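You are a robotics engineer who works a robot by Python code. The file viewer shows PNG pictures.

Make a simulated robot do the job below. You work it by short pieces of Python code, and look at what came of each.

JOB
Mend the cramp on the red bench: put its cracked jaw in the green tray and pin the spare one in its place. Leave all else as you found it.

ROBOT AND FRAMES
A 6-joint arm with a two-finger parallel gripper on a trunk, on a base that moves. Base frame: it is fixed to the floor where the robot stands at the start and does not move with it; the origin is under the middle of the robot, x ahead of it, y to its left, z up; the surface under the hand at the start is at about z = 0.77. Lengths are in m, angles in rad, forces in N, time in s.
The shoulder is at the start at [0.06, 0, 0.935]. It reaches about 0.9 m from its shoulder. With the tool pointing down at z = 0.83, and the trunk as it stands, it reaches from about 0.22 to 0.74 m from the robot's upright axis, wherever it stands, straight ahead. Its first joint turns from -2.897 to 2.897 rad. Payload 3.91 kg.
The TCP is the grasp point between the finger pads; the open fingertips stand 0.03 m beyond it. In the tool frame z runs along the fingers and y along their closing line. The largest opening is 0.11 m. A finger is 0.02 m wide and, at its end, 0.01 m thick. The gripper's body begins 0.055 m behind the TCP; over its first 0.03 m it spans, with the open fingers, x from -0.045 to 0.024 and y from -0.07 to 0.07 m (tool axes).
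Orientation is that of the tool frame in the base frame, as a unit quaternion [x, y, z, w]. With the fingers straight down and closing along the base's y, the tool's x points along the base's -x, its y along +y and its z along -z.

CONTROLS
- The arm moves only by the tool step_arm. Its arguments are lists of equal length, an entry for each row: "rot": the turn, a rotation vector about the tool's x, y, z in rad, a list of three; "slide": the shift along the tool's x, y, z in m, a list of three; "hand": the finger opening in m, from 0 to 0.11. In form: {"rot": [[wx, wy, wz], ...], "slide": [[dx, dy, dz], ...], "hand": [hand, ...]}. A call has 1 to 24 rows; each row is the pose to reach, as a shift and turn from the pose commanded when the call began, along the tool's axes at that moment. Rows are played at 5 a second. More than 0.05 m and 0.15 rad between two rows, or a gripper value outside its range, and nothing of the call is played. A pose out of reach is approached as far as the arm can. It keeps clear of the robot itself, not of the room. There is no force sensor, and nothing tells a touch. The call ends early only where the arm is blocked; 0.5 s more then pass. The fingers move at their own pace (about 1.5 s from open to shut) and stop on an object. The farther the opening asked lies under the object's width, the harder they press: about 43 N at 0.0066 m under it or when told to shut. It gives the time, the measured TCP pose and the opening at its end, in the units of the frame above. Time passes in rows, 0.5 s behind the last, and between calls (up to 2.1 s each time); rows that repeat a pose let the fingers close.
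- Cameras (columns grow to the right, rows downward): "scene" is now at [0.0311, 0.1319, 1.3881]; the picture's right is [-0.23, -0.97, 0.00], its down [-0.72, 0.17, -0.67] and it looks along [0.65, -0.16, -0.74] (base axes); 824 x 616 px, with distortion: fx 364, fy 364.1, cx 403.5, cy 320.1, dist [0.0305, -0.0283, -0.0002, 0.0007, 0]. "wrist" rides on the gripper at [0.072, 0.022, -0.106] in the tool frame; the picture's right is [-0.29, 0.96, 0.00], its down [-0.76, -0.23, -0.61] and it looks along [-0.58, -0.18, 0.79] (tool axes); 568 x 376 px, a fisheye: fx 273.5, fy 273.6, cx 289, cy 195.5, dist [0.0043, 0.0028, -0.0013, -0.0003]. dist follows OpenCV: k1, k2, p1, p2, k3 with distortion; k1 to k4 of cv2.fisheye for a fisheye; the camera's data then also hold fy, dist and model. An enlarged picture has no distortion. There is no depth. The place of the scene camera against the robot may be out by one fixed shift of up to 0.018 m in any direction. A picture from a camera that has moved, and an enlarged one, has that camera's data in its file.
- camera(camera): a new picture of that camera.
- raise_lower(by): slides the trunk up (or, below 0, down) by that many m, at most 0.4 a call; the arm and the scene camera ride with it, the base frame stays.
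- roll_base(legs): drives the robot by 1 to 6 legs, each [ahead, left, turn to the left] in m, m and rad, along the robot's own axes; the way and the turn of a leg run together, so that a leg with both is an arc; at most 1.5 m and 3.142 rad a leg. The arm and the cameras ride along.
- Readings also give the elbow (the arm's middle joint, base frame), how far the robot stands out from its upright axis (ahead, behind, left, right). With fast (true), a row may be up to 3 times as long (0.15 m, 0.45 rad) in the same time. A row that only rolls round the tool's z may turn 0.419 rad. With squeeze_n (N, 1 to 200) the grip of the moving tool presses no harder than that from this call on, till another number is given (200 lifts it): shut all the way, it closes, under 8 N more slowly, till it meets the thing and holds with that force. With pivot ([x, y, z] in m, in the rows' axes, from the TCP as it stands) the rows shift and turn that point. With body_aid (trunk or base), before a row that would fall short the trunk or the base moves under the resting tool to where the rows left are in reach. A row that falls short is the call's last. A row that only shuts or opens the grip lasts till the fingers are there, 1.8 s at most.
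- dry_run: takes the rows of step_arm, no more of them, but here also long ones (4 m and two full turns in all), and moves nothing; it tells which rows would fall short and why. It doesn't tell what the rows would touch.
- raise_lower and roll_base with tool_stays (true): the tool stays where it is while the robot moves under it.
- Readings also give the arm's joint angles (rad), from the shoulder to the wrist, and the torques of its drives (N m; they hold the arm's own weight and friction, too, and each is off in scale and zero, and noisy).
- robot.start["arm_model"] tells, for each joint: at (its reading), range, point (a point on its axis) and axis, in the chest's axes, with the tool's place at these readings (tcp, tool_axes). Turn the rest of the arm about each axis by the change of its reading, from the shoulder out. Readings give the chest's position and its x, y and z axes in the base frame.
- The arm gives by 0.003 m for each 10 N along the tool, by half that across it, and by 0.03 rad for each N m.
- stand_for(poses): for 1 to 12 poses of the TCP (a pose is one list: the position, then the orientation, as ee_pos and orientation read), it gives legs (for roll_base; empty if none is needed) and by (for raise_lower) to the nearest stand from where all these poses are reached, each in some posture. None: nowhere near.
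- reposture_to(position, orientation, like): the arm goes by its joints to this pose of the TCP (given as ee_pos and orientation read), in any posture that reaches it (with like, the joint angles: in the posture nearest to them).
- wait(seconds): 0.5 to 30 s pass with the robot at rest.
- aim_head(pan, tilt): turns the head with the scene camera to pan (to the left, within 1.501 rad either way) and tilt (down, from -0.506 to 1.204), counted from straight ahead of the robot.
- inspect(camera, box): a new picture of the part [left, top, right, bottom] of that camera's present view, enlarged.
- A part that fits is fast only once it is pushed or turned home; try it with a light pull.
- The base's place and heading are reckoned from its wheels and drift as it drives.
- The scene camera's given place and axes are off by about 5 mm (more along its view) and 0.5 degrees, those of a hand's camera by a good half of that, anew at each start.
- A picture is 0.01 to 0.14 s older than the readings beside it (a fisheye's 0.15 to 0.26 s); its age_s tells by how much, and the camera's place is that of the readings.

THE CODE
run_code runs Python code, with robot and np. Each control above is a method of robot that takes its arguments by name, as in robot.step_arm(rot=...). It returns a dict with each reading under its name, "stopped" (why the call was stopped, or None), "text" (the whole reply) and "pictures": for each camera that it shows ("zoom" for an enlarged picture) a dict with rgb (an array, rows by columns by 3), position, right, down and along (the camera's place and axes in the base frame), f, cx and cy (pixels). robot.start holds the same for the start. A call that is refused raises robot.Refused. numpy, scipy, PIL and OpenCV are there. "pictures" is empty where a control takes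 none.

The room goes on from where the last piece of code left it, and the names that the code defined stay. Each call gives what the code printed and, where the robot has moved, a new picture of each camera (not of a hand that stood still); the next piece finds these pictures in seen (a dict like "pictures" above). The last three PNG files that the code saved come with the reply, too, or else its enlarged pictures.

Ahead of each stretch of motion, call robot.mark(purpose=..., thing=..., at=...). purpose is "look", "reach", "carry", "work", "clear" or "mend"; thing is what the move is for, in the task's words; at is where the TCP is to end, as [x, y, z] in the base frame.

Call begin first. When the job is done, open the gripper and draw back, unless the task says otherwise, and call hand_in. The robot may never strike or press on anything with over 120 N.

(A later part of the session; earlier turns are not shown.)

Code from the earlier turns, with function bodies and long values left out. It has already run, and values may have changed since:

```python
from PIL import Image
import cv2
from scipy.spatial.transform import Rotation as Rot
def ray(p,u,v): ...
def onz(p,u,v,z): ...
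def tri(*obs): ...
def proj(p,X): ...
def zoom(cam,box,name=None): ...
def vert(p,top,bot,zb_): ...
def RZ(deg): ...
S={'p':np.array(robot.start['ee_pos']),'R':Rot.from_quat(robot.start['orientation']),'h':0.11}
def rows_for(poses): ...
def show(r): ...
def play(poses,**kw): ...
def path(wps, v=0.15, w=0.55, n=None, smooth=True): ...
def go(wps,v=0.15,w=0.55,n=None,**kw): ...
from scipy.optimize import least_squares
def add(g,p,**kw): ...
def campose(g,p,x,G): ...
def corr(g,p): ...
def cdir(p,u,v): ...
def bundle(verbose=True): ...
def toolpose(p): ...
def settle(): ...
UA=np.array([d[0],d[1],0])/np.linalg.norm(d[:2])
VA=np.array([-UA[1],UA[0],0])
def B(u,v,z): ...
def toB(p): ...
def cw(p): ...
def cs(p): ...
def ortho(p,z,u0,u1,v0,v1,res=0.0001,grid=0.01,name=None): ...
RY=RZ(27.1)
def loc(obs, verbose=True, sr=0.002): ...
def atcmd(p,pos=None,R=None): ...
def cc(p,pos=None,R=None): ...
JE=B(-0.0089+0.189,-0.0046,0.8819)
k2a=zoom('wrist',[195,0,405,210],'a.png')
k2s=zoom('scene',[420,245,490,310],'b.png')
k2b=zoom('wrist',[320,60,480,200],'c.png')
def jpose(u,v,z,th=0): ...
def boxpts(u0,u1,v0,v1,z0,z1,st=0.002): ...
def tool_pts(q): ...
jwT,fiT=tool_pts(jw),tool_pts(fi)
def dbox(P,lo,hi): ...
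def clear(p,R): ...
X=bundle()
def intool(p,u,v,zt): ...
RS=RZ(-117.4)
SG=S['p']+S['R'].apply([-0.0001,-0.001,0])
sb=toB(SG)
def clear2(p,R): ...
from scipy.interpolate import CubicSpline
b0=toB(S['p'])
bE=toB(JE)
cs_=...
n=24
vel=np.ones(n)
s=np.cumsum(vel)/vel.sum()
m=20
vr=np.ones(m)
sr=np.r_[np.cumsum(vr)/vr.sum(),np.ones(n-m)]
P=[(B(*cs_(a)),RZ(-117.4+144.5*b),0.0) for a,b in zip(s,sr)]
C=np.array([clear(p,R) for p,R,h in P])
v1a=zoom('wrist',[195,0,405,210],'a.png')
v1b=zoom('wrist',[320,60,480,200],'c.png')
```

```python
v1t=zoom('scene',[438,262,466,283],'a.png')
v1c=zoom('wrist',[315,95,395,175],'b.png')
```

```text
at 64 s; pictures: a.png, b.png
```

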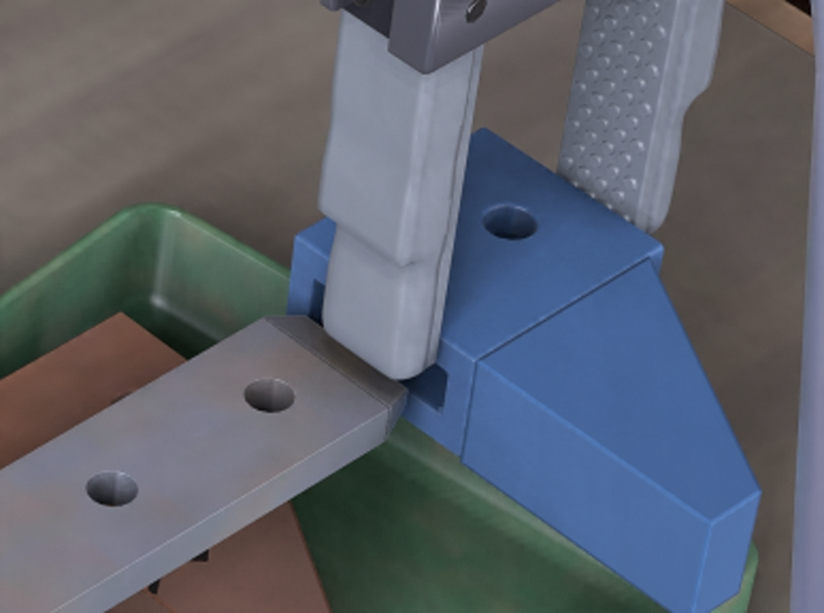

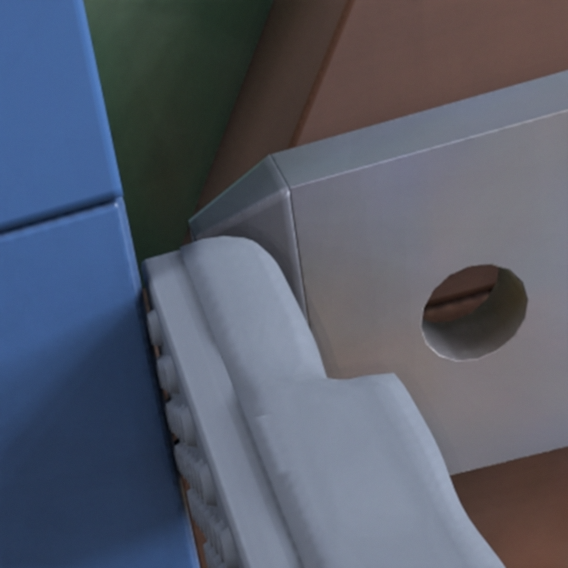

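```python
def locs(obs):
    # scene camera: fix its small sag by landmarks (rotation only)
    p0=cs(obs[0][0]); Rc=np.stack([p0['right'],p0['down'],p0['along']],1)
    D=[Rc@cdir(p,u,v) for p,n,u,v in obs]; T=[(X[n]-p0['position'])/np.linalg.norm(X[n]-p0['position']) for p,n,u,v in obs]
    s=least_squares(lambda e:np.r_[np.ravel(Rot.from_rotvec(e).apply(D)-np.array(T))/0.0003,e/0.003],np.zeros(3),x_scale=0.001); Q=Rot.from_rotvec(s.x); print('scene fix',s.x)
    def f(p):
        q=cs(p)
        for k in('right','down','along'): q[k]=Q.apply(q[k])
        return q
    return f
def jawfit(fw,fs,pairs):
    out={}
    for n,(a,b) in pairs.items():
        T,e=tri((fw(a[0]),*a[1:]),(fs(b[0]),*b[1:])); out[n]=toB(T); print(n,out[n],e)
    return out
print('NEW')
fw=loc([(atcmd(v1b),'h5',369,302),(atcmd(v1b),'h6',180,351),(atcmd(v1c),'h6',474,312)]); fs=locs([(v1t,'h5',112,488),(v1t,'h6',269,395)])
fw2=lambda p:fw(atcmd(p))
J=jawfit(fw2,fs,{'c2':((v1c,122,197),(v1t,476,361)),'c3':((v1a,154,423),(v1t,663,247)),'c4':((v1a,211,554),(v1t,483,127)),'c1':((v1a,375,516),(v1t,295,237)),'hole':((v1a,243,481),(v1t,510,222)),'t1':((v1a,287,86),(v1t,710,522)),'t2':((v1a,220,111),(v1t,760,492)),'e1':((v1c,290,187),(v1t,389,409)),'e1b':((v1c,273,156),(v1t,385,440))})
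uf=J['c2'][0]
def onu(p,u,v,uu):
    o,d=ray(p,u,v); t=(uu-toB(o)[0])/(d@UA); return toB(o+t*d)
for n,(u,v) in {'slot near top':(447,374),'slot near bot':(442,411),'slot far top':(314,279),'c2':(476,361),'c2 bottom':(462,457),'c1':(295,237),'pad tip':(436,364)}.items(): print(n,onu(fs(v1t),u,v,uf))
for n,(u,v) in {'tip near top':(409,390),'tip near bot':(406,406),'tip far top':(309,316)}.items(): print(n,onu(fs(v1t),u,v,0.1508))
print('far edge',toB(onz(fs(v1t),268,318,0.8498)))
print('OLD')
fwo=loc([(atcmd(k2b,JE,RY),'h5',364,299),(atcmd(k2b,JE,RY),'h6',175,347)]); fso=locs([(k2s,'h5',154,395),(k2s,'h6',273,324)])
Jo=jawfit(lambda p:fwo(atcmd(p,JE,RY)),fso,{'c2':((k2a,346,367),(k2s,428,297)),'c3':((k2a,154,422),(k2s,570,211)),'c4':((k2a,211,558),(k2s,433,115)),'c1':((k2a,377,517),(k2s,292,199)),'hole':((k2a,243,481),(k2s,454,188)),'t1':((k2a,287,86),(k2s,604,425))})
```

```text
NEW
read [ 0.1811 -0.0046  0.8819] true [ 0.1816 -0.0044  0.8819] rpy [-0.0256 -0.0044 27.1107] res [0.5 0.4 0.3]
scene fix [ 0.0002 -0.0006  0.0008]
c2 [ 0.1567 -0.0224  0.857 ] [0.0002, 0.0002]
c3 [ 0.2062 -0.0219  0.8562] [0.0001, 0.0001]
c4 [0.2064 0.0232 0.8561] [0.0001, 0.0001]
c1 [0.1569 0.023  0.8562] [0.0001, 0.0001]
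hole [0.1894 0.0005 0.8568] [0.0002, 0.0002]
t1 [ 0.1567 -0.0776  0.8574] [0.0, 0.0]
t2 [ 0.1696 -0.0776  0.8568] [0.0, 0.0]
e1 [ 0.1426 -0.016   0.8493] [0.0001, 0.0001]
e1b [ 0.1426 -0.016   0.842 ] [0.0002, 0.0002]
slot near top [ 0.1567 -0.0166  0.8499]
slot near bot [ 0.1567 -0.0167  0.8412]
slot far top [0.1567 0.017  0.8502]
c2 [ 0.1567 -0.0226  0.8569]
c2 bottom [ 0.1567 -0.0228  0.8344]
c1 [0.1567 0.0227 0.8564]
pad tip [ 0.1567 -0.0138  0.8504]
tip near top [ 0.1508 -0.0134  0.8473]
tip near bot [ 0.1508 -0.0132  0.8434]
tip far top [0.1508 0.012  0.8479]
far edge [0.143  0.0149 0.8498]
OLD
read [ 0.1801 -0.0046  0.8819] true [ 0.1808 -0.0036  0.8824] rpy [-0.0394 -0.0366 27.1252] res [1.  1.1]
scene fix [ 0.0002 -0.0001  0.0003]
c2 [ 0.1558 -0.0223  0.8579] [0.0003, 0.0003]
c3 [ 0.2053 -0.0217  0.857 ] [0.0003, 0.0003]
c4 [0.2055 0.0237 0.8584] [0.0003, 0.0003]
c1 [0.1557 0.0225 0.859 ] [0.0003, 0.0003]
hole [0.1883 0.0004 0.8591] [0.0002, 0.0002]
t1 [ 0.156  -0.077   0.8561] [0.0003, 0.0003]
at 64 s; pictures: none, as the robot has not moved
```

```python
JS=B(-0.0089,-0.005,0.882)
robot.mark(purpose='work',thing='spare jaw: slide it on the bar to the white marks',at=JS.tolist())
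r=go([(B(0.176,-0.005,0.882),RY,0.0),(B(0.145,-0.005,0.882),RY,0.0)],v=0.03)
v2a=zoom('wrist',[195,0,405,210],'a.png')
v2s=zoom('scene',[410,250,480,315],'b.png')
```

```text
t 65.6 pos [0.5926, -0.1089, 0.8813] err mm [-1.3 -1.9 -0.7] rpy [ 0.08 -0.14 26.96] open 0.0495 stopped None
   q [0.202, 0.77, 0.0, 1.105, 0.002, 1.265, -0.674] tau [0.17, -31.93, -0.03, -6.18, 0.11, 0.13, 0.01] chest z 0.9349
at 66 s; pictures: scene, wrist, a.png, b.png
```

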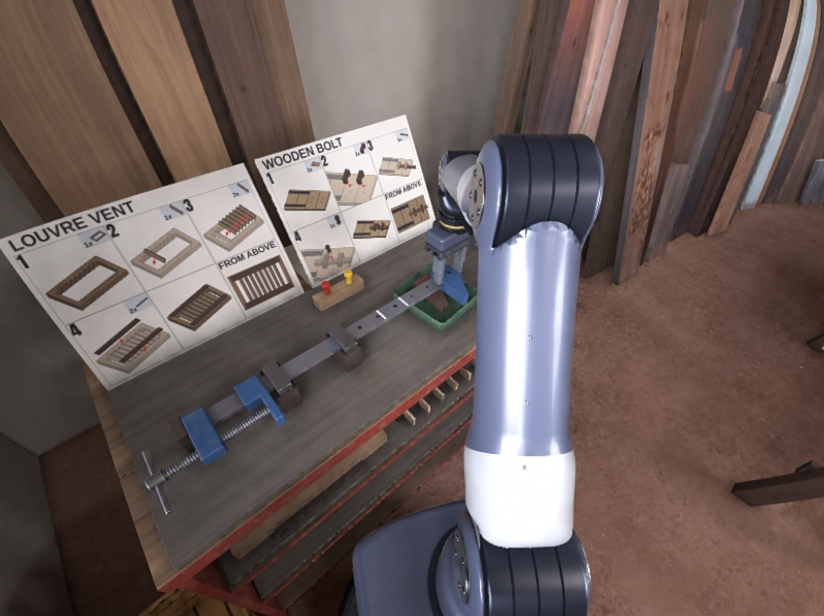

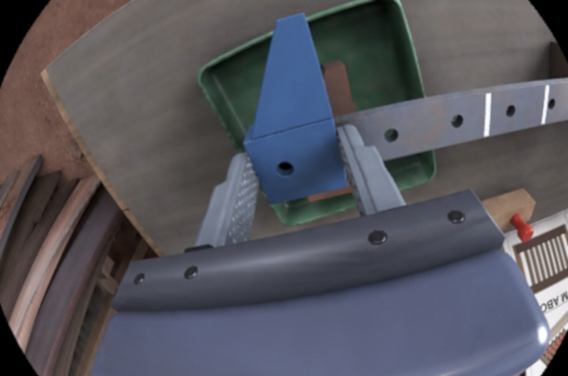

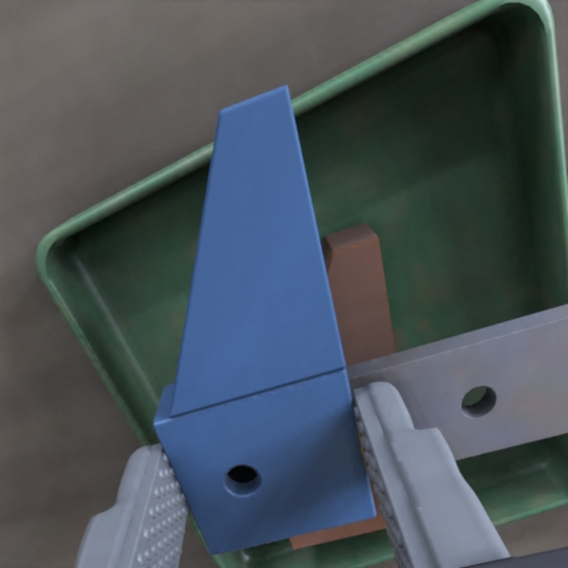

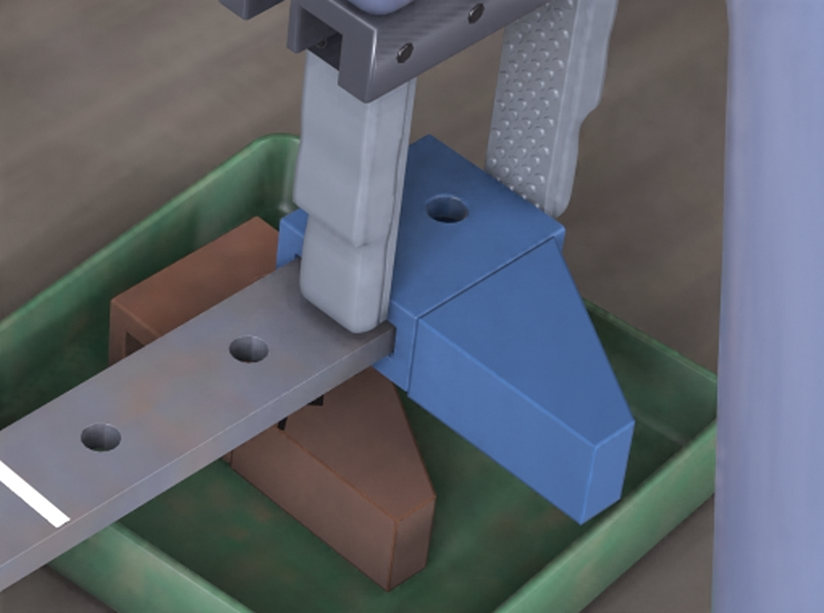

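```python
JS=B(-0.0082,-0.0051,0.8818)
r=go([(JS,RY,0.0)],v=0.06)
r=settle()
v3a=zoom('wrist',[195,60,405,230],'a.png')
v3s=zoom('scene',[362,280,432,345],'b.png')
v3h=zoom('wrist',[260,145,310,195],'c.png')
v3b=zoom('wrist',[90,150,210,240]); v3c=zoom('wrist',[390,80,480,170])
```

```text
t 69.0 pos [0.525, 0.0272, 0.8813] err mm [ 0.7 -2.3 -0.5] rpy [-0.03 -0.11 26.96] open 0.0495 stopped None
   q [-0.058, 0.574, 0.0, 1.435, 0.002, 1.131, -0.414] tau [0.05, -25.52, 0.02, -5.16, 0.16, 0.17, -0.02] chest z 0.9349
t 69.5 pos [0.525, 0.0271, 0.8813] err mm [ 0.7 -2.4 -0.5] rpy [ 0.08 -0.14 26.96] open 0.0495 stopped None
   q [-0.058, 0.574, 0.0, 1.435, 0.002, 1.131, -0.415] tau [0.1, -24.7, 0.0, -5.31, 0.1, 0.27, 0.01] chest z 0.9349
at 70 s; pictures: scene, wrist, a.png, b.png, c.png
```

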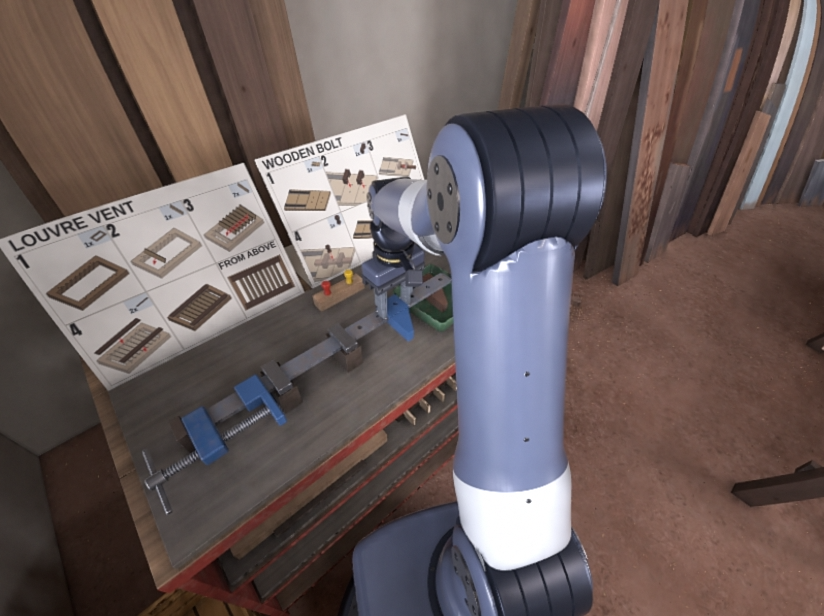

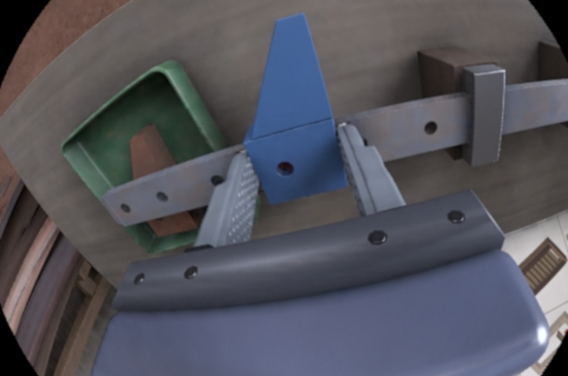

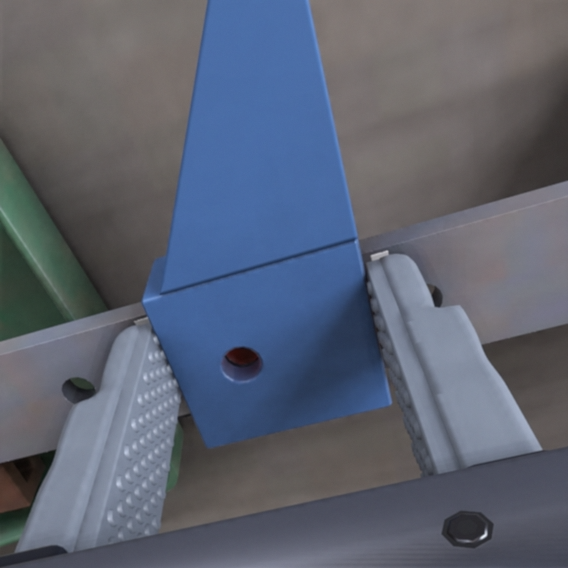

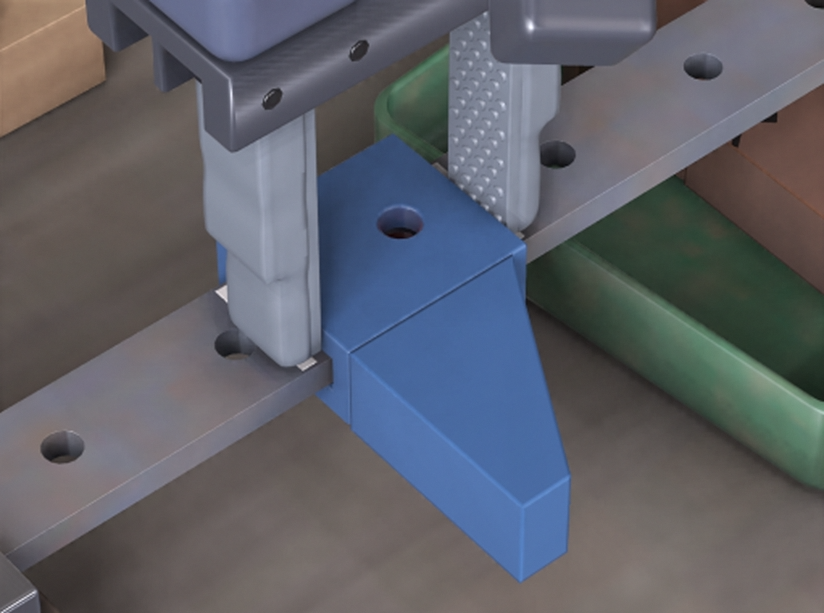

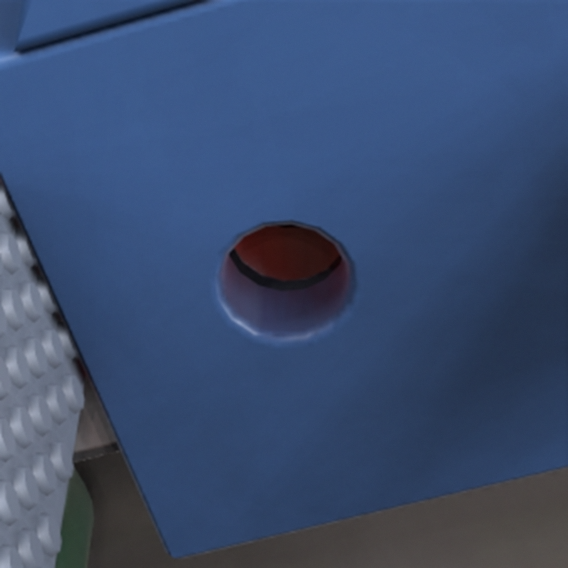

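```python
fs=locs([(v3s,'h1',62,446),(v3s,'h4',557,154),(v3s,'h5',703,67)])
print('hole by scene',toB(onz(fs(v3s),399,222,0.8567)),'h3',toB((X['h2']+X['h4'])/2))
Image.fromarray(np.hstack([v3b['rgb'],v3c['rgb']])).save('a.png')
print(proj(cc(v3b),X['h5']),proj(cc(v3b),X['h6']),proj(cc(v3c),X['h1']),toB(onz(cc(v3h),286,282,0.8567)))
```

```text
scene fix [-0.0018  0.0001  0.0025]
hole by scene [0.0004 0.0004 0.8567] h3 [ 0.0002 -0.0003  0.8498]
[[373.2431 293.9235]] [[203.2686 338.4738]] [[210.128  335.9135]] [-0.0002  0.      0.8567]
at 70 s; pictures: a.png
```

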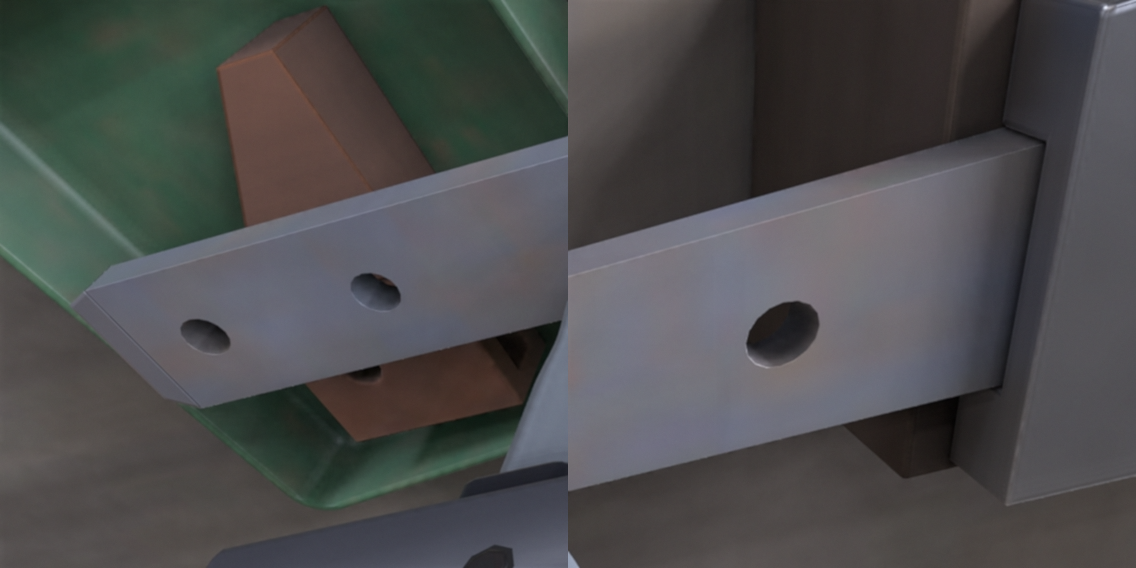

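```python
robot.mark(purpose='clear',thing='spare jaw',at=(JS+[0,0,0.025]).tolist())
r=play([(JS,RY,0.062)])
RB2=B(-0.0708,0.1553,0.8525)
robot.mark(purpose='reach',thing='red pin in the wooden block',at=RB2.tolist())
r=go([(JS+[0,0,0.018],RY,0.062),(B(-0.018,0.02,0.91),RY,0.055),(B(-0.064,0.135,0.903),RY,0.034),(RB2+[0,0,0.034],RY,0.034),(RB2,RY,0.034)],v=0.12)
r=settle()
x1a=zoom('wrist',[240,90,360,210],'a.png')
x1s=zoom('scene',[305,265,365,315],'b.png')
```

```text
t 70.2 pos [0.5245, 0.0275, 0.8815] err mm [ 0.2 -2.  -0.3] rpy [-0.03 -0.11 26.96] open 0.0615 stopped None
   q [-0.059, 0.574, 0.0, 1.436, 0.002, 1.131, -0.414] tau [0.55, -21.77, -0.07, -4.43, 0.09, -0.03, 0.0] chest z 0.935
t 73.5 pos [0.6395, 0.1582, 0.8508] err mm [ 0.6  0.2 -1.7] rpy [-0.33  0.08 26.82] open 0.0341 stopped None
   q [-0.267, 0.956, 0.0, 0.862, -0.005, 1.321, -0.201] tau [-0.04, -31.34, 0.0, -5.2, 0.06, 0.02, -0.05] chest z 0.9349
t 74.0 pos [0.6395, 0.1582, 0.8508] err mm [ 0.6  0.2 -1.7] rpy [-0.33  0.08 26.82] open 0.0341 stopped None
   q [-0.267, 0.956, 0.0, 0.862, -0.005, 1.321, -0.201] tau [0.13, -31.29, 0.1, -5.15, 0.07, 0.03, 0.0] chest z 0.9349
at 74 s; pictures: scene, wrist, a.png, b.png
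```

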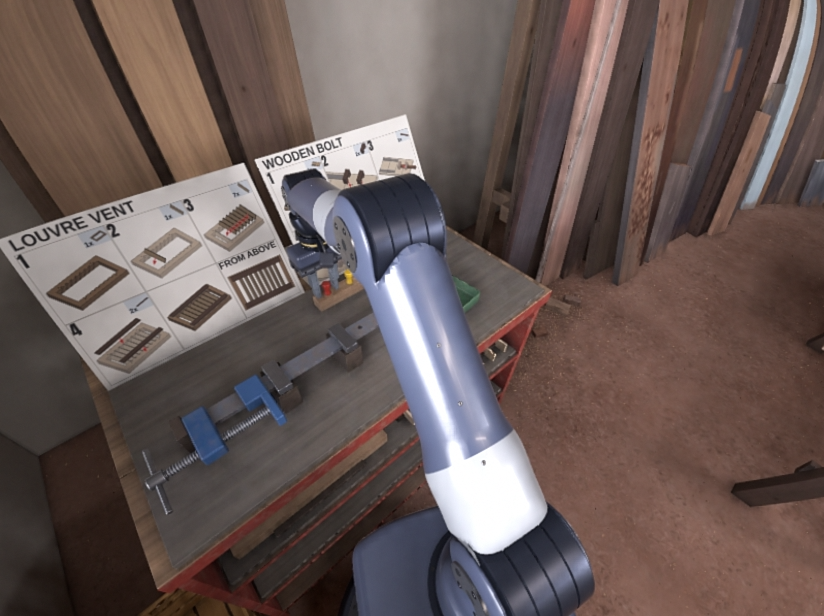

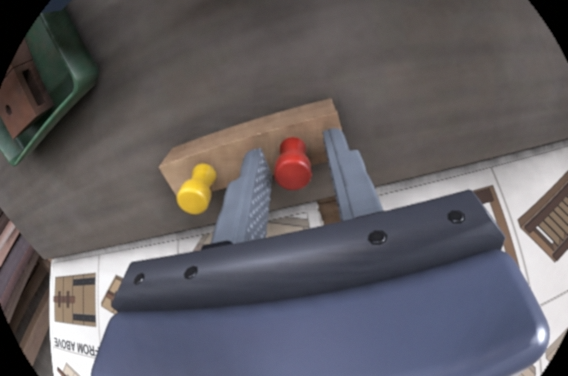

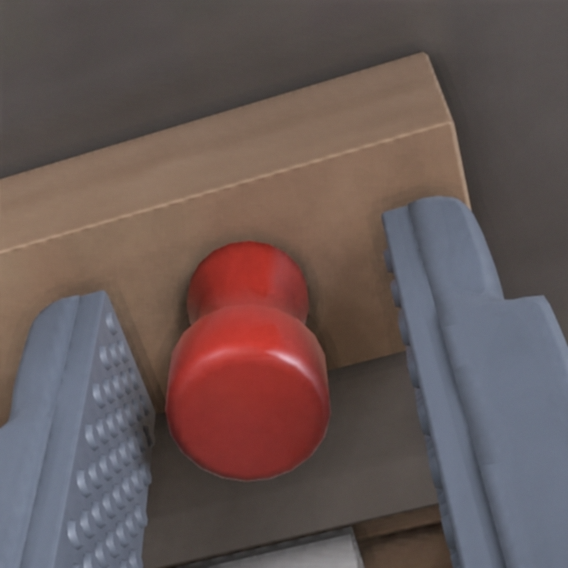

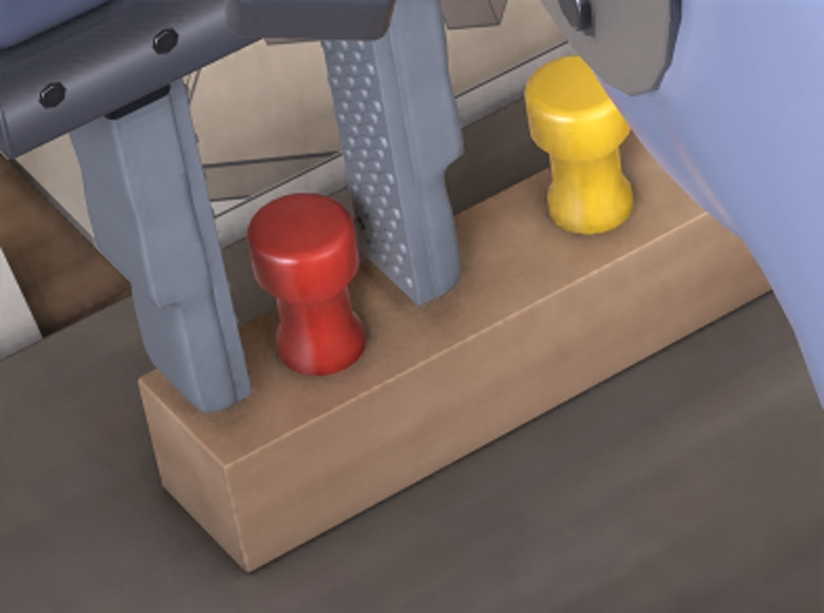

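```python
RB2=B(-0.0698,0.1556,0.8525)
r=play([(RB2,RY,0.028),(RB2,RY,0.0)])
RH=B(-0.0002,0.0002,0.894)
robot.mark(purpose='carry',thing='red pin to the hole of the spare jaw',at=(RH+[0,0,0.025]).tolist())
P=path([(RB2+[0,0,0.026],RY,0.0)],v=0.055)[:-1]
Ssave=dict(S); S['p']=P[-1][0]
P+=path([(RB2+[0,0,0.034],RY,0.0),(B(-0.058,0.128,0.915),RY,0.0),(B(-0.016,0.04,0.932),RY,0.0),(RH+[0,0,0.033],RY,0.0),(RH+[0,0,0.025],RY,0.0)],v=0.12)
S.update(Ssave)
print(len(P),np.array([toB(p) for p,_,_ in P]))
r=play(P)
r=settle()
x2a=zoom('wrist',[240,70,360,190],'a.png')
x2s=zoom('scene',[370,270,425,320],'b.png')
x2b=zoom('wrist',[275,105,315,150],'c.png')
```

```text
t 74.7 pos [0.6406, 0.1566, 0.8528] err mm [ 1.  -0.7  0.3] rpy [-0.14 -0.08 26.93] open 0.0171 stopped None
   q [-0.262, 0.956, 0.0, 0.86, -0.002, 1.321, -0.208] tau [0.22, -30.53, -0.07, -4.35, -0.02, 0.2, 0.01] chest z 0.935
13 [[-0.0698  0.1556  0.8562]
 [-0.0698  0.1556  0.8655]
 [-0.0698  0.1556  0.8748]
 [-0.0698  0.1556  0.8845]
 [-0.0649  0.1441  0.8984]
 [-0.058   0.1279  0.915 ]
 [-0.0477  0.1064  0.9192]
 [-0.0374  0.0849  0.9233]
 [-0.0272  0.0634  0.9275]
 [-0.0169  0.0419  0.9316]
 [-0.0079  0.0196  0.9294]
 [-0.0008  0.0017  0.9272]
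 [-0.0002  0.0002  0.919 ]]
t 77.7 pos [0.5323, 0.0238, 0.9254] err mm [-0.4 -1.   6.4] rpy [ 0.06 -0.72 26.82] open 0.0172 stopped None
   q [-0.047, 0.536, 0.0, 1.349, 0.005, 1.244, -0.424] tau [0.95, -11.61, 0.07, -1.17, -0.25, 0.45, -0.05] chest z 0.9351
t 78.2 pos [0.5321, 0.0236, 0.9253] err mm [-0.6 -1.2  6.3] rpy [ 0.09 -0.61 26.82] open 0.0171 stopped None
   q [-0.047, 0.536, 0.0, 1.349, 0.005, 1.246, -0.424] tau [0.55, -11.23, 0.02, -1.37, -0.28, 0.24, 0.01] chest z 0.9347
at 78 s; pictures: scene, wrist, a.png, b.png, c.png
```

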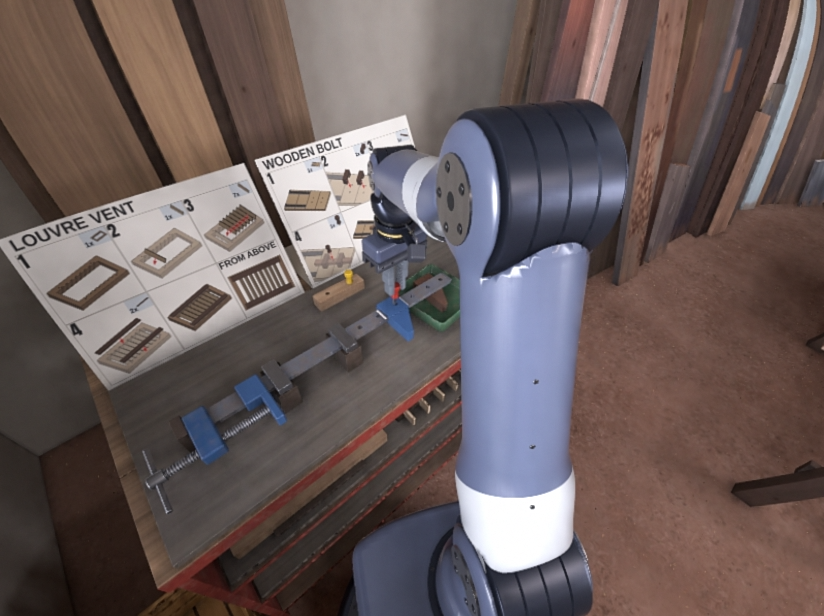

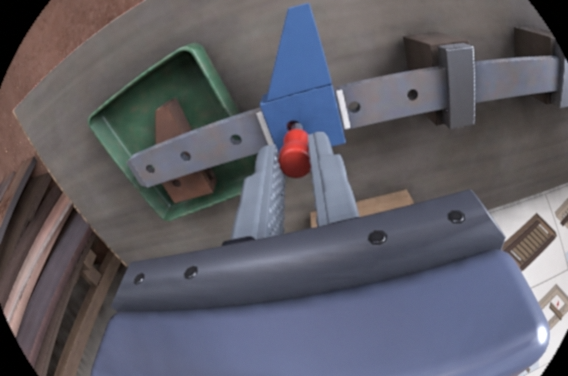

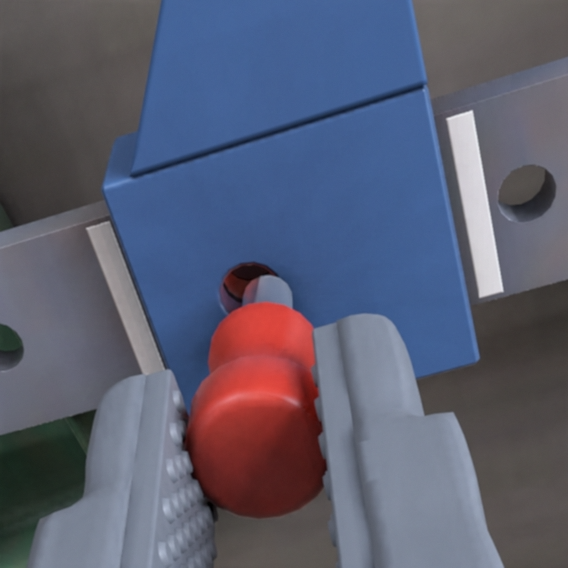

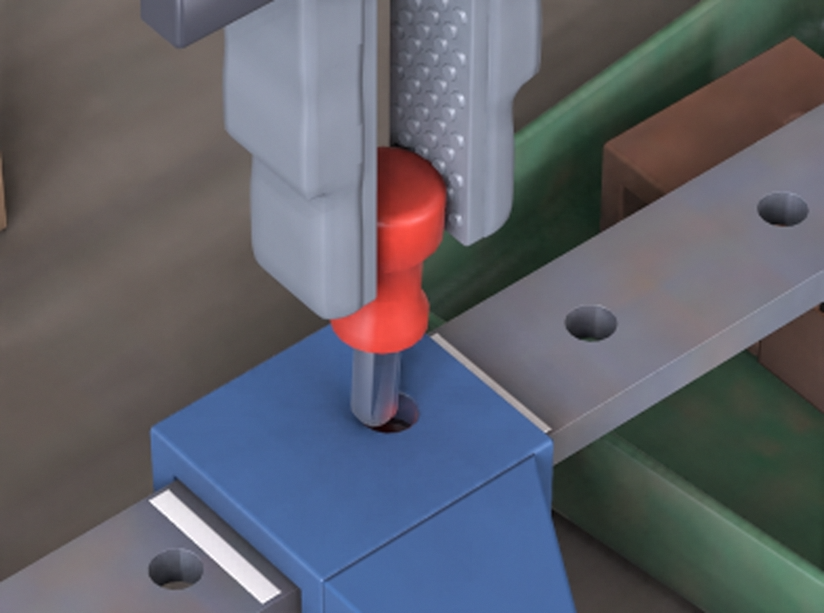

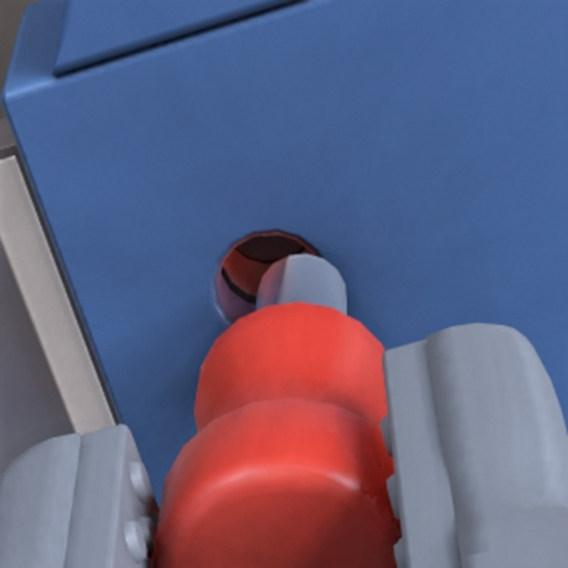

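```python
robot.mark(purpose='mend',thing='red pin: lift its tip off the jaw',at=(RH+[0,0,0.037]).tolist())
r=go([(RH+[0,0,0.037],RY,0.0)],v=0.03)
r=settle()
x3a=zoom('wrist',[240,70,360,190],'a.png')
x3s=zoom('scene',[370,270,425,320],'b.png')
x3k=zoom('scene',[305,265,365,315],'c.png')
```

```text
t 79.8 pos [0.5325, 0.0237, 0.93] err mm [-0.2 -1.1 -1. ] rpy [-0.11  0.03 26.82] open 0.0171 stopped None
   q [-0.051, 0.534, 0.0, 1.337, 0.0, 1.269, -0.419] tau [-0.21, -22.44, 0.04, -5.05, 0.07, -0.07, 0.04] chest z 0.935
t 80.3 pos [0.5326, 0.0238, 0.93] err mm [-0.1 -1.  -1. ] rpy [-0.11  0.03 26.82] open 0.0171 stopped None
   q [-0.051, 0.534, 0.0, 1.337, 0.0, 1.269, -0.419] tau [-0.06, -22.71, 0.03, -5.2, 0.03, 0.02, 0.02] chest z 0.935
at 80 s; pictures: scene, wrist, a.png, b.png, c.png
```

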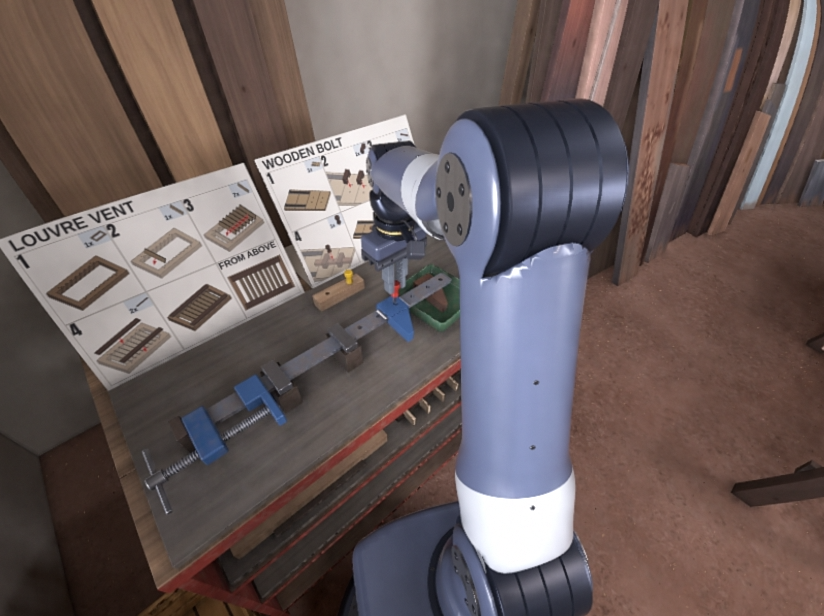

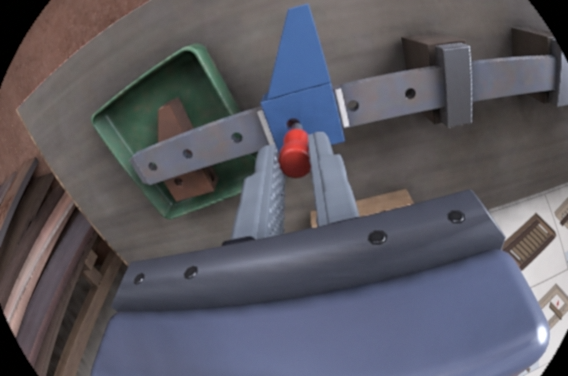

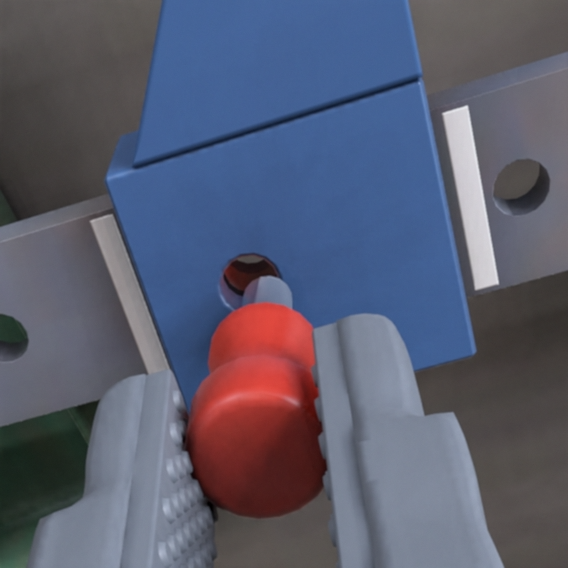

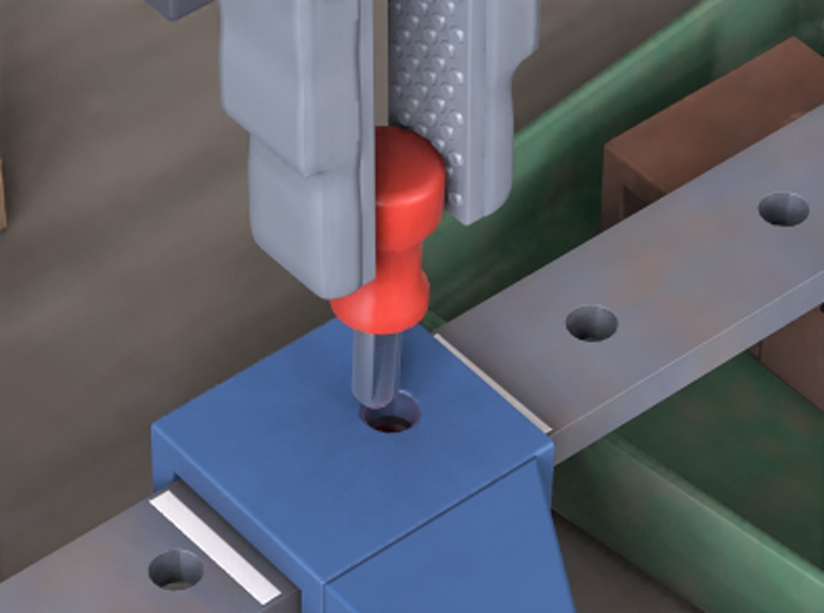

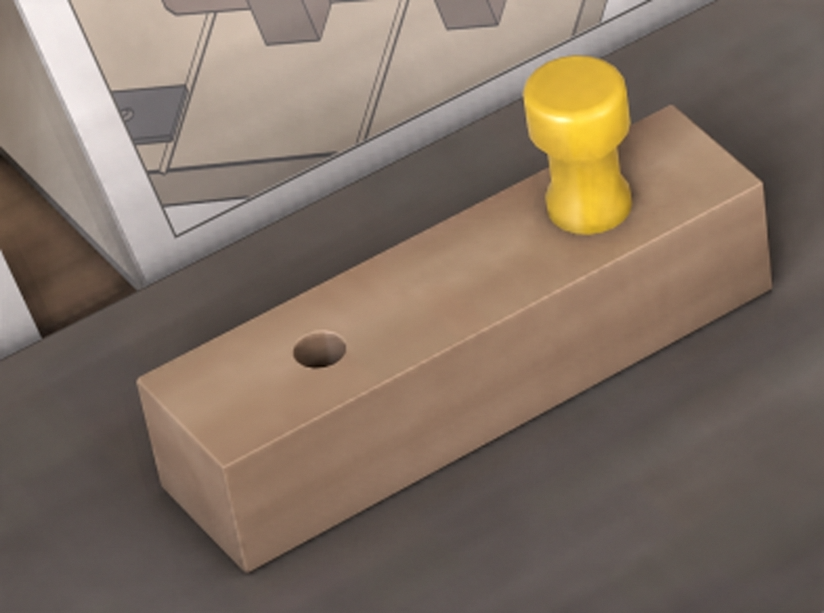

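```python
x3b=zoom('wrist',[262,108,332,182],'a.png'); x3t=zoom('scene',[385,278,410,308],'b.png')
x3c=zoom('wrist',[130,110,260,200],'c.png')
```

```text
at 80 s; pictures: a.png, b.png, c.png
```

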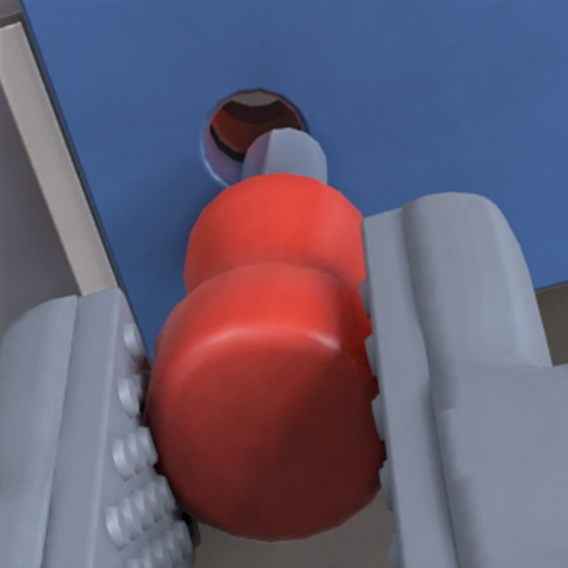

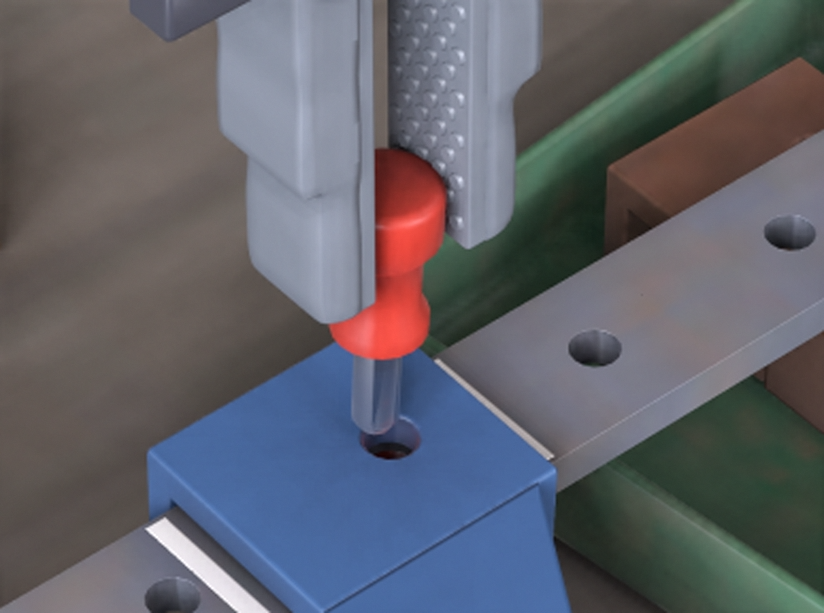

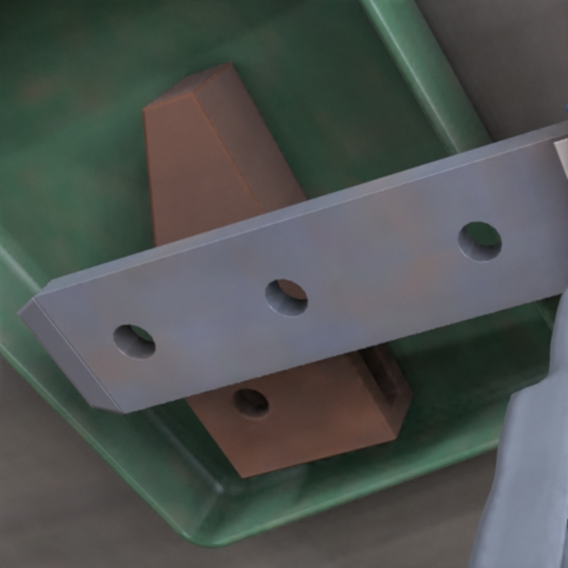

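```python
fw=loc([(atcmd(x3c),'h4',480,241),(atcmd(x3c),'h5',286,297),(atcmd(x3c),'h6',134,341),(atcmd(x3a),'h2',521,187)]); fw2=lambda p:fw(atcmd(p))
fs=locs([(x3s,'h2',176,569),(x3s,'h4',591,323),(x3s,'h5',784,209)])
Jp=jawfit(fw2,fs,{'tip':((x3b,285,166),(x3t,376,415)),'bulb':((x3b,276,257),(x3t,380,322)),'top':((x3b,267,435),(x3t,388,188)),'hole':((x3b,256,141),(x3t,390,437)),'c2':((x3a,421,78),(x3s,324,584)),'c3':((x3a,106,179),(x3s,553,445)),'c1':((x3a,476,354),(x3s,152,424))})
ax=Jp['top']-Jp['tip']; print(np.linalg.norm(ax),np.degrees(np.arctan2(ax[0],ax[2])),np.degrees(np.arctan2(ax[1],ax[2])))
for k in ('tip','bulb','top'): print(k,fw.R.inv().apply(B(*Jp[k])-fw.p))
# overlay of a pin model
prof=[(0,0.0075),(0.0015,0.0089),(0.011,0.0089),(0.019,0.0058),(0.029,0.0078),(0.0315,0.007),(0.0316,0.0036),(0.050,0.0036),(0.052,0.002)]
def overlay(p,top,d,name):
    im=p['rgb'].copy(); e1=np.cross(d,[1,0,0]); e1/=np.linalg.norm(e1); e2=np.cross(d,e1); t=np.linspace(0,2*np.pi,60)
    for h,r_ in prof:
        uv=proj(p,top+d*h+r_*(np.cos(t)[:,None]*e1+np.sin(t)[:,None]*e2))
        for a in uv: cv2.circle(im,tuple(int(round(c)) for c in a),1,(0,255,0),-1)
    Image.fromarray(im).save(name)
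top=B(*Jp['top']); d=B(*Jp['tip'])-top; d/=np.linalg.norm(d)
overlay(fw2(x3b),top,d,'a.png'); overlay(fs(x3t),top,d,'b.png')
```

```text
read [-0.0002  0.0002  0.931 ] true [-0.0006 -0.0001  0.931 ] rpy [-0.0163  0.0102 27.1478] res [0.2 0.3 0.4 0.3]
scene fix [-0.0014  0.0001  0.0017]
tip [-0.0021  0.0001  0.8637] [0.0002, 0.0002]
bulb [-0.0013 -0.0007  0.8845] [0.0002, 0.0002]
top [ 0.0001 -0.0007  0.9124] [0.0002, 0.0002]
hole [ 0.0005 -0.0004  0.8573] [0.0001, 0.0001]
c2 [-0.0322 -0.0231  0.8565] [0.0001, 0.0001]
c3 [ 0.0174 -0.0222  0.8551] [0.0, 0.0]
c1 [-0.0324  0.0218  0.8584] [0.0002, 0.0002]
0.04876582208003727 2.5638156169679496 -1.0368860204429267
tip [-0.0002  0.0015  0.0674]
bulb [0.0006 0.0008 0.0466]
top [ 0.0007 -0.0007  0.0187]
at 80 s; pictures: a.png, b.png
```

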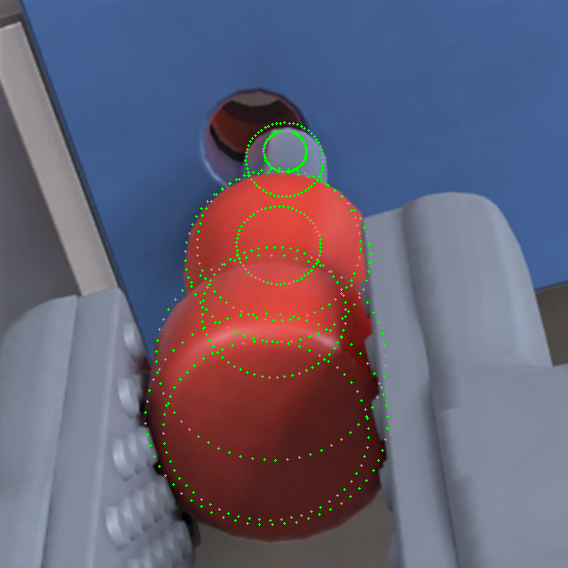

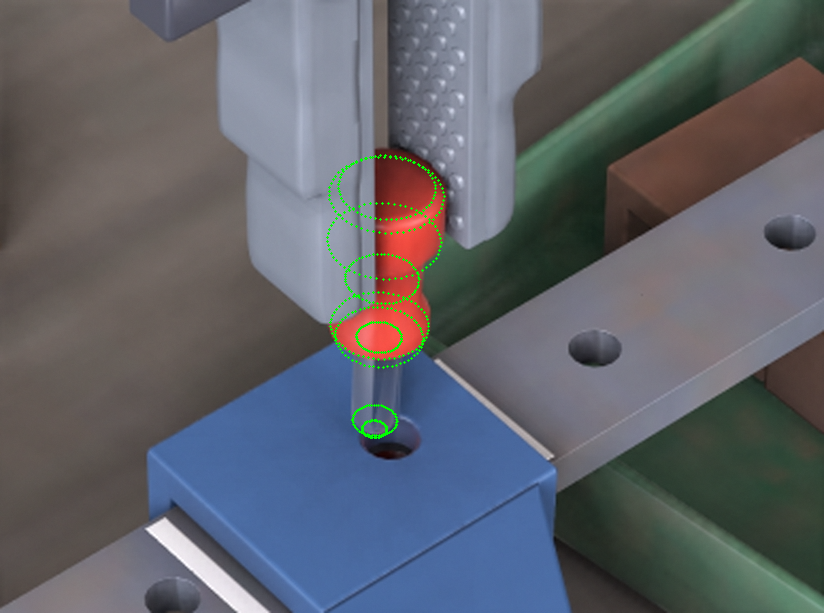

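```python
Q=Rot.from_rotvec(-VA*np.radians(2.4))*Rot.from_rotvec(-UA*np.radians(0.6))
print(toB(B(0,0,0)+Q.apply(B(*Jp['top'])-B(*Jp['tip']))))
tipW=B(*Jp['tip']); RR=Q*RY
tipT=B(0.0003,-0.0005,0.8622)
PR=tipT+Q.apply(S['p']-tipW); print(toB(PR))
robot.mark(purpose='carry',thing='red pin into the hole of the spare jaw',at=(PR+[0,0,-0.024]).tolist())
r=go([(PR,RR,0.0)],n=3)
r=settle()
x4a=zoom('wrist',[240,70,360,190])
x4s=zoom('scene',[370,270,425,320],'b.png')
x4b=zoom('wrist',[262,108,332,182],'a.png')
Image.fromarray(x4a['rgb']).save('c.png')
```

```text
[ 0.0001 -0.0004  0.0488]
[-0.0006  0.0003  0.9295]
t 81.3 pos [0.5322, 0.0239, 0.9292] err mm [-0.3 -1.3 -0.3] rpy [-2.4   0.81 26.94] open 0.0171 stopped None
   q [-0.07, 0.534, 0.0, 1.34, -0.047, 1.262, -0.386] tau [0.01, -23.1, -0.12, -5.09, 0.07, 0.13, 0.02] chest z 0.935
t 81.8 pos [0.5322, 0.0237, 0.9291] err mm [-0.3 -1.5 -0.4] rpy [-2.4   0.81 26.94] open 0.0171 stopped None
   q [-0.068, 0.534, 0.0, 1.34, -0.047, 1.264, -0.386] tau [0.08, -22.35, 0.1, -4.95, 0.05, -0.03, 0.01] chest z 0.935
at 82 s; pictures: scene, wrist, b.png, a.png, c.png
```

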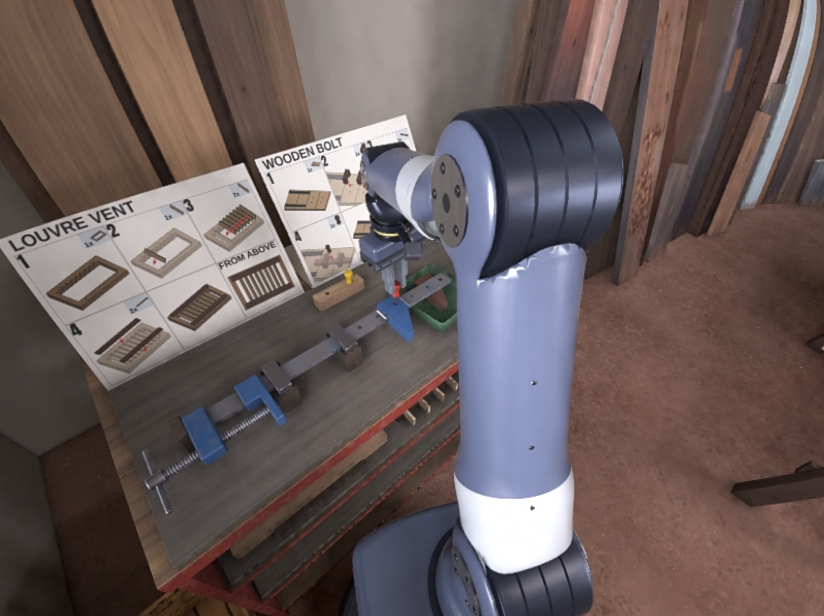

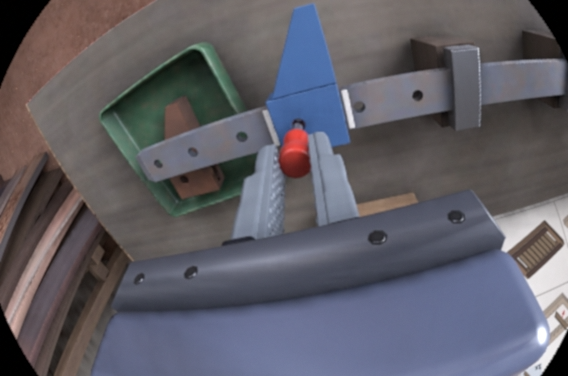

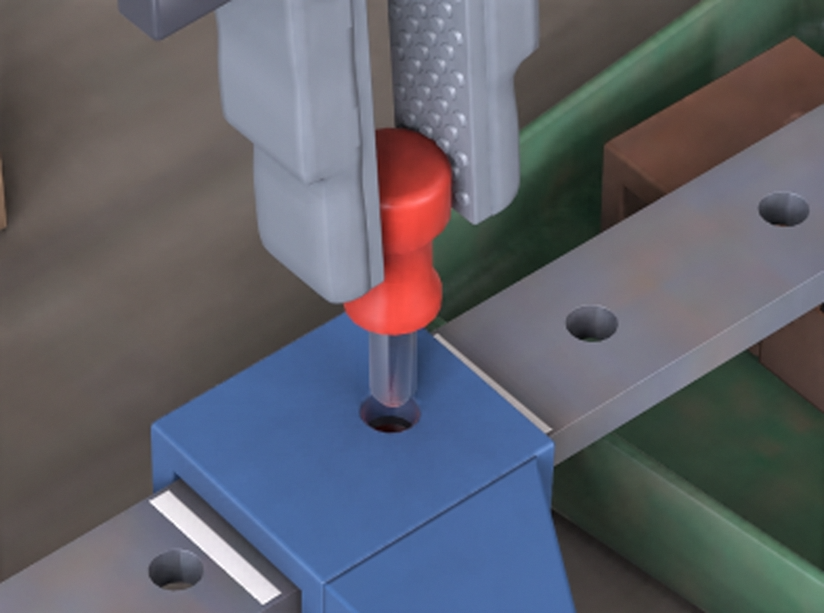

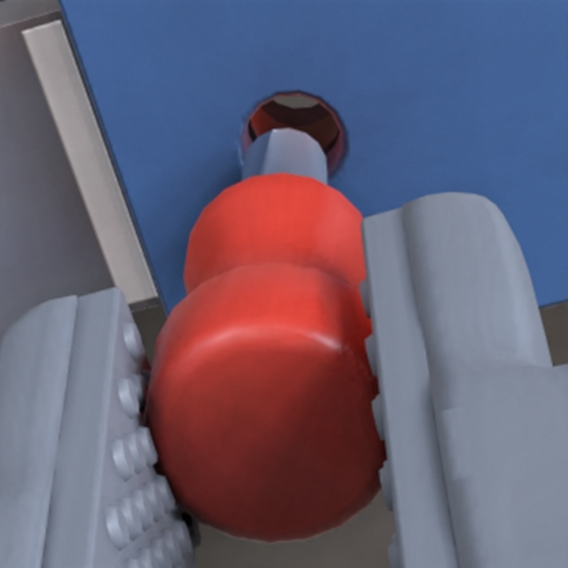

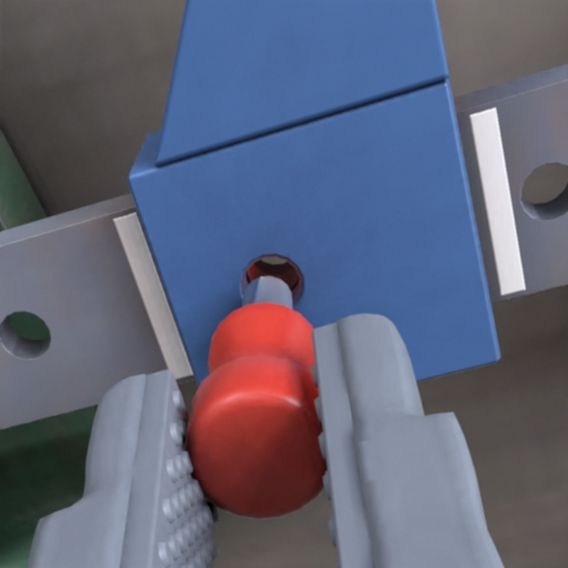

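```python
fw=loc([(atcmd(x4a),'h4',25,334),(atcmd(x4a),'h2',548,191)]); fw2=lambda p:fw(atcmd(p))
fs=locs([(x4s,'h2',176,569),(x4s,'h4',591,323),(x4s,'h5',784,209)])
Jp=jawfit(fw2,fs,{'tip':((x4b,285,166),(x4s,393,389)),'bulb':((x4b,276,257),(x4s,393,298)),'top':((x4b,267,435),(x4s,395,168)),'hole':((x4b,294,143),(x4s,390,412))})
```

```text
read [-0.0006  0.0003  0.9295] true [-0.0003 -0.      0.9299] rpy [-2.4155  0.6115 27.0628] res [0.3 0.2]
scene fix [-0.0014  0.0001  0.0017]
tip [ 0.0011 -0.0003  0.8619] [0.0001, 0.0001]
bulb [ 0.0009 -0.0011  0.8832] [0.0002, 0.0002]
top [ 0.0012 -0.001   0.9113] [0.0002, 0.0002]
hole [ 0.0004 -0.0003  0.857 ] [0.0002, 0.0002]
at 82 s; pictures: none, as the robot has not moved
```

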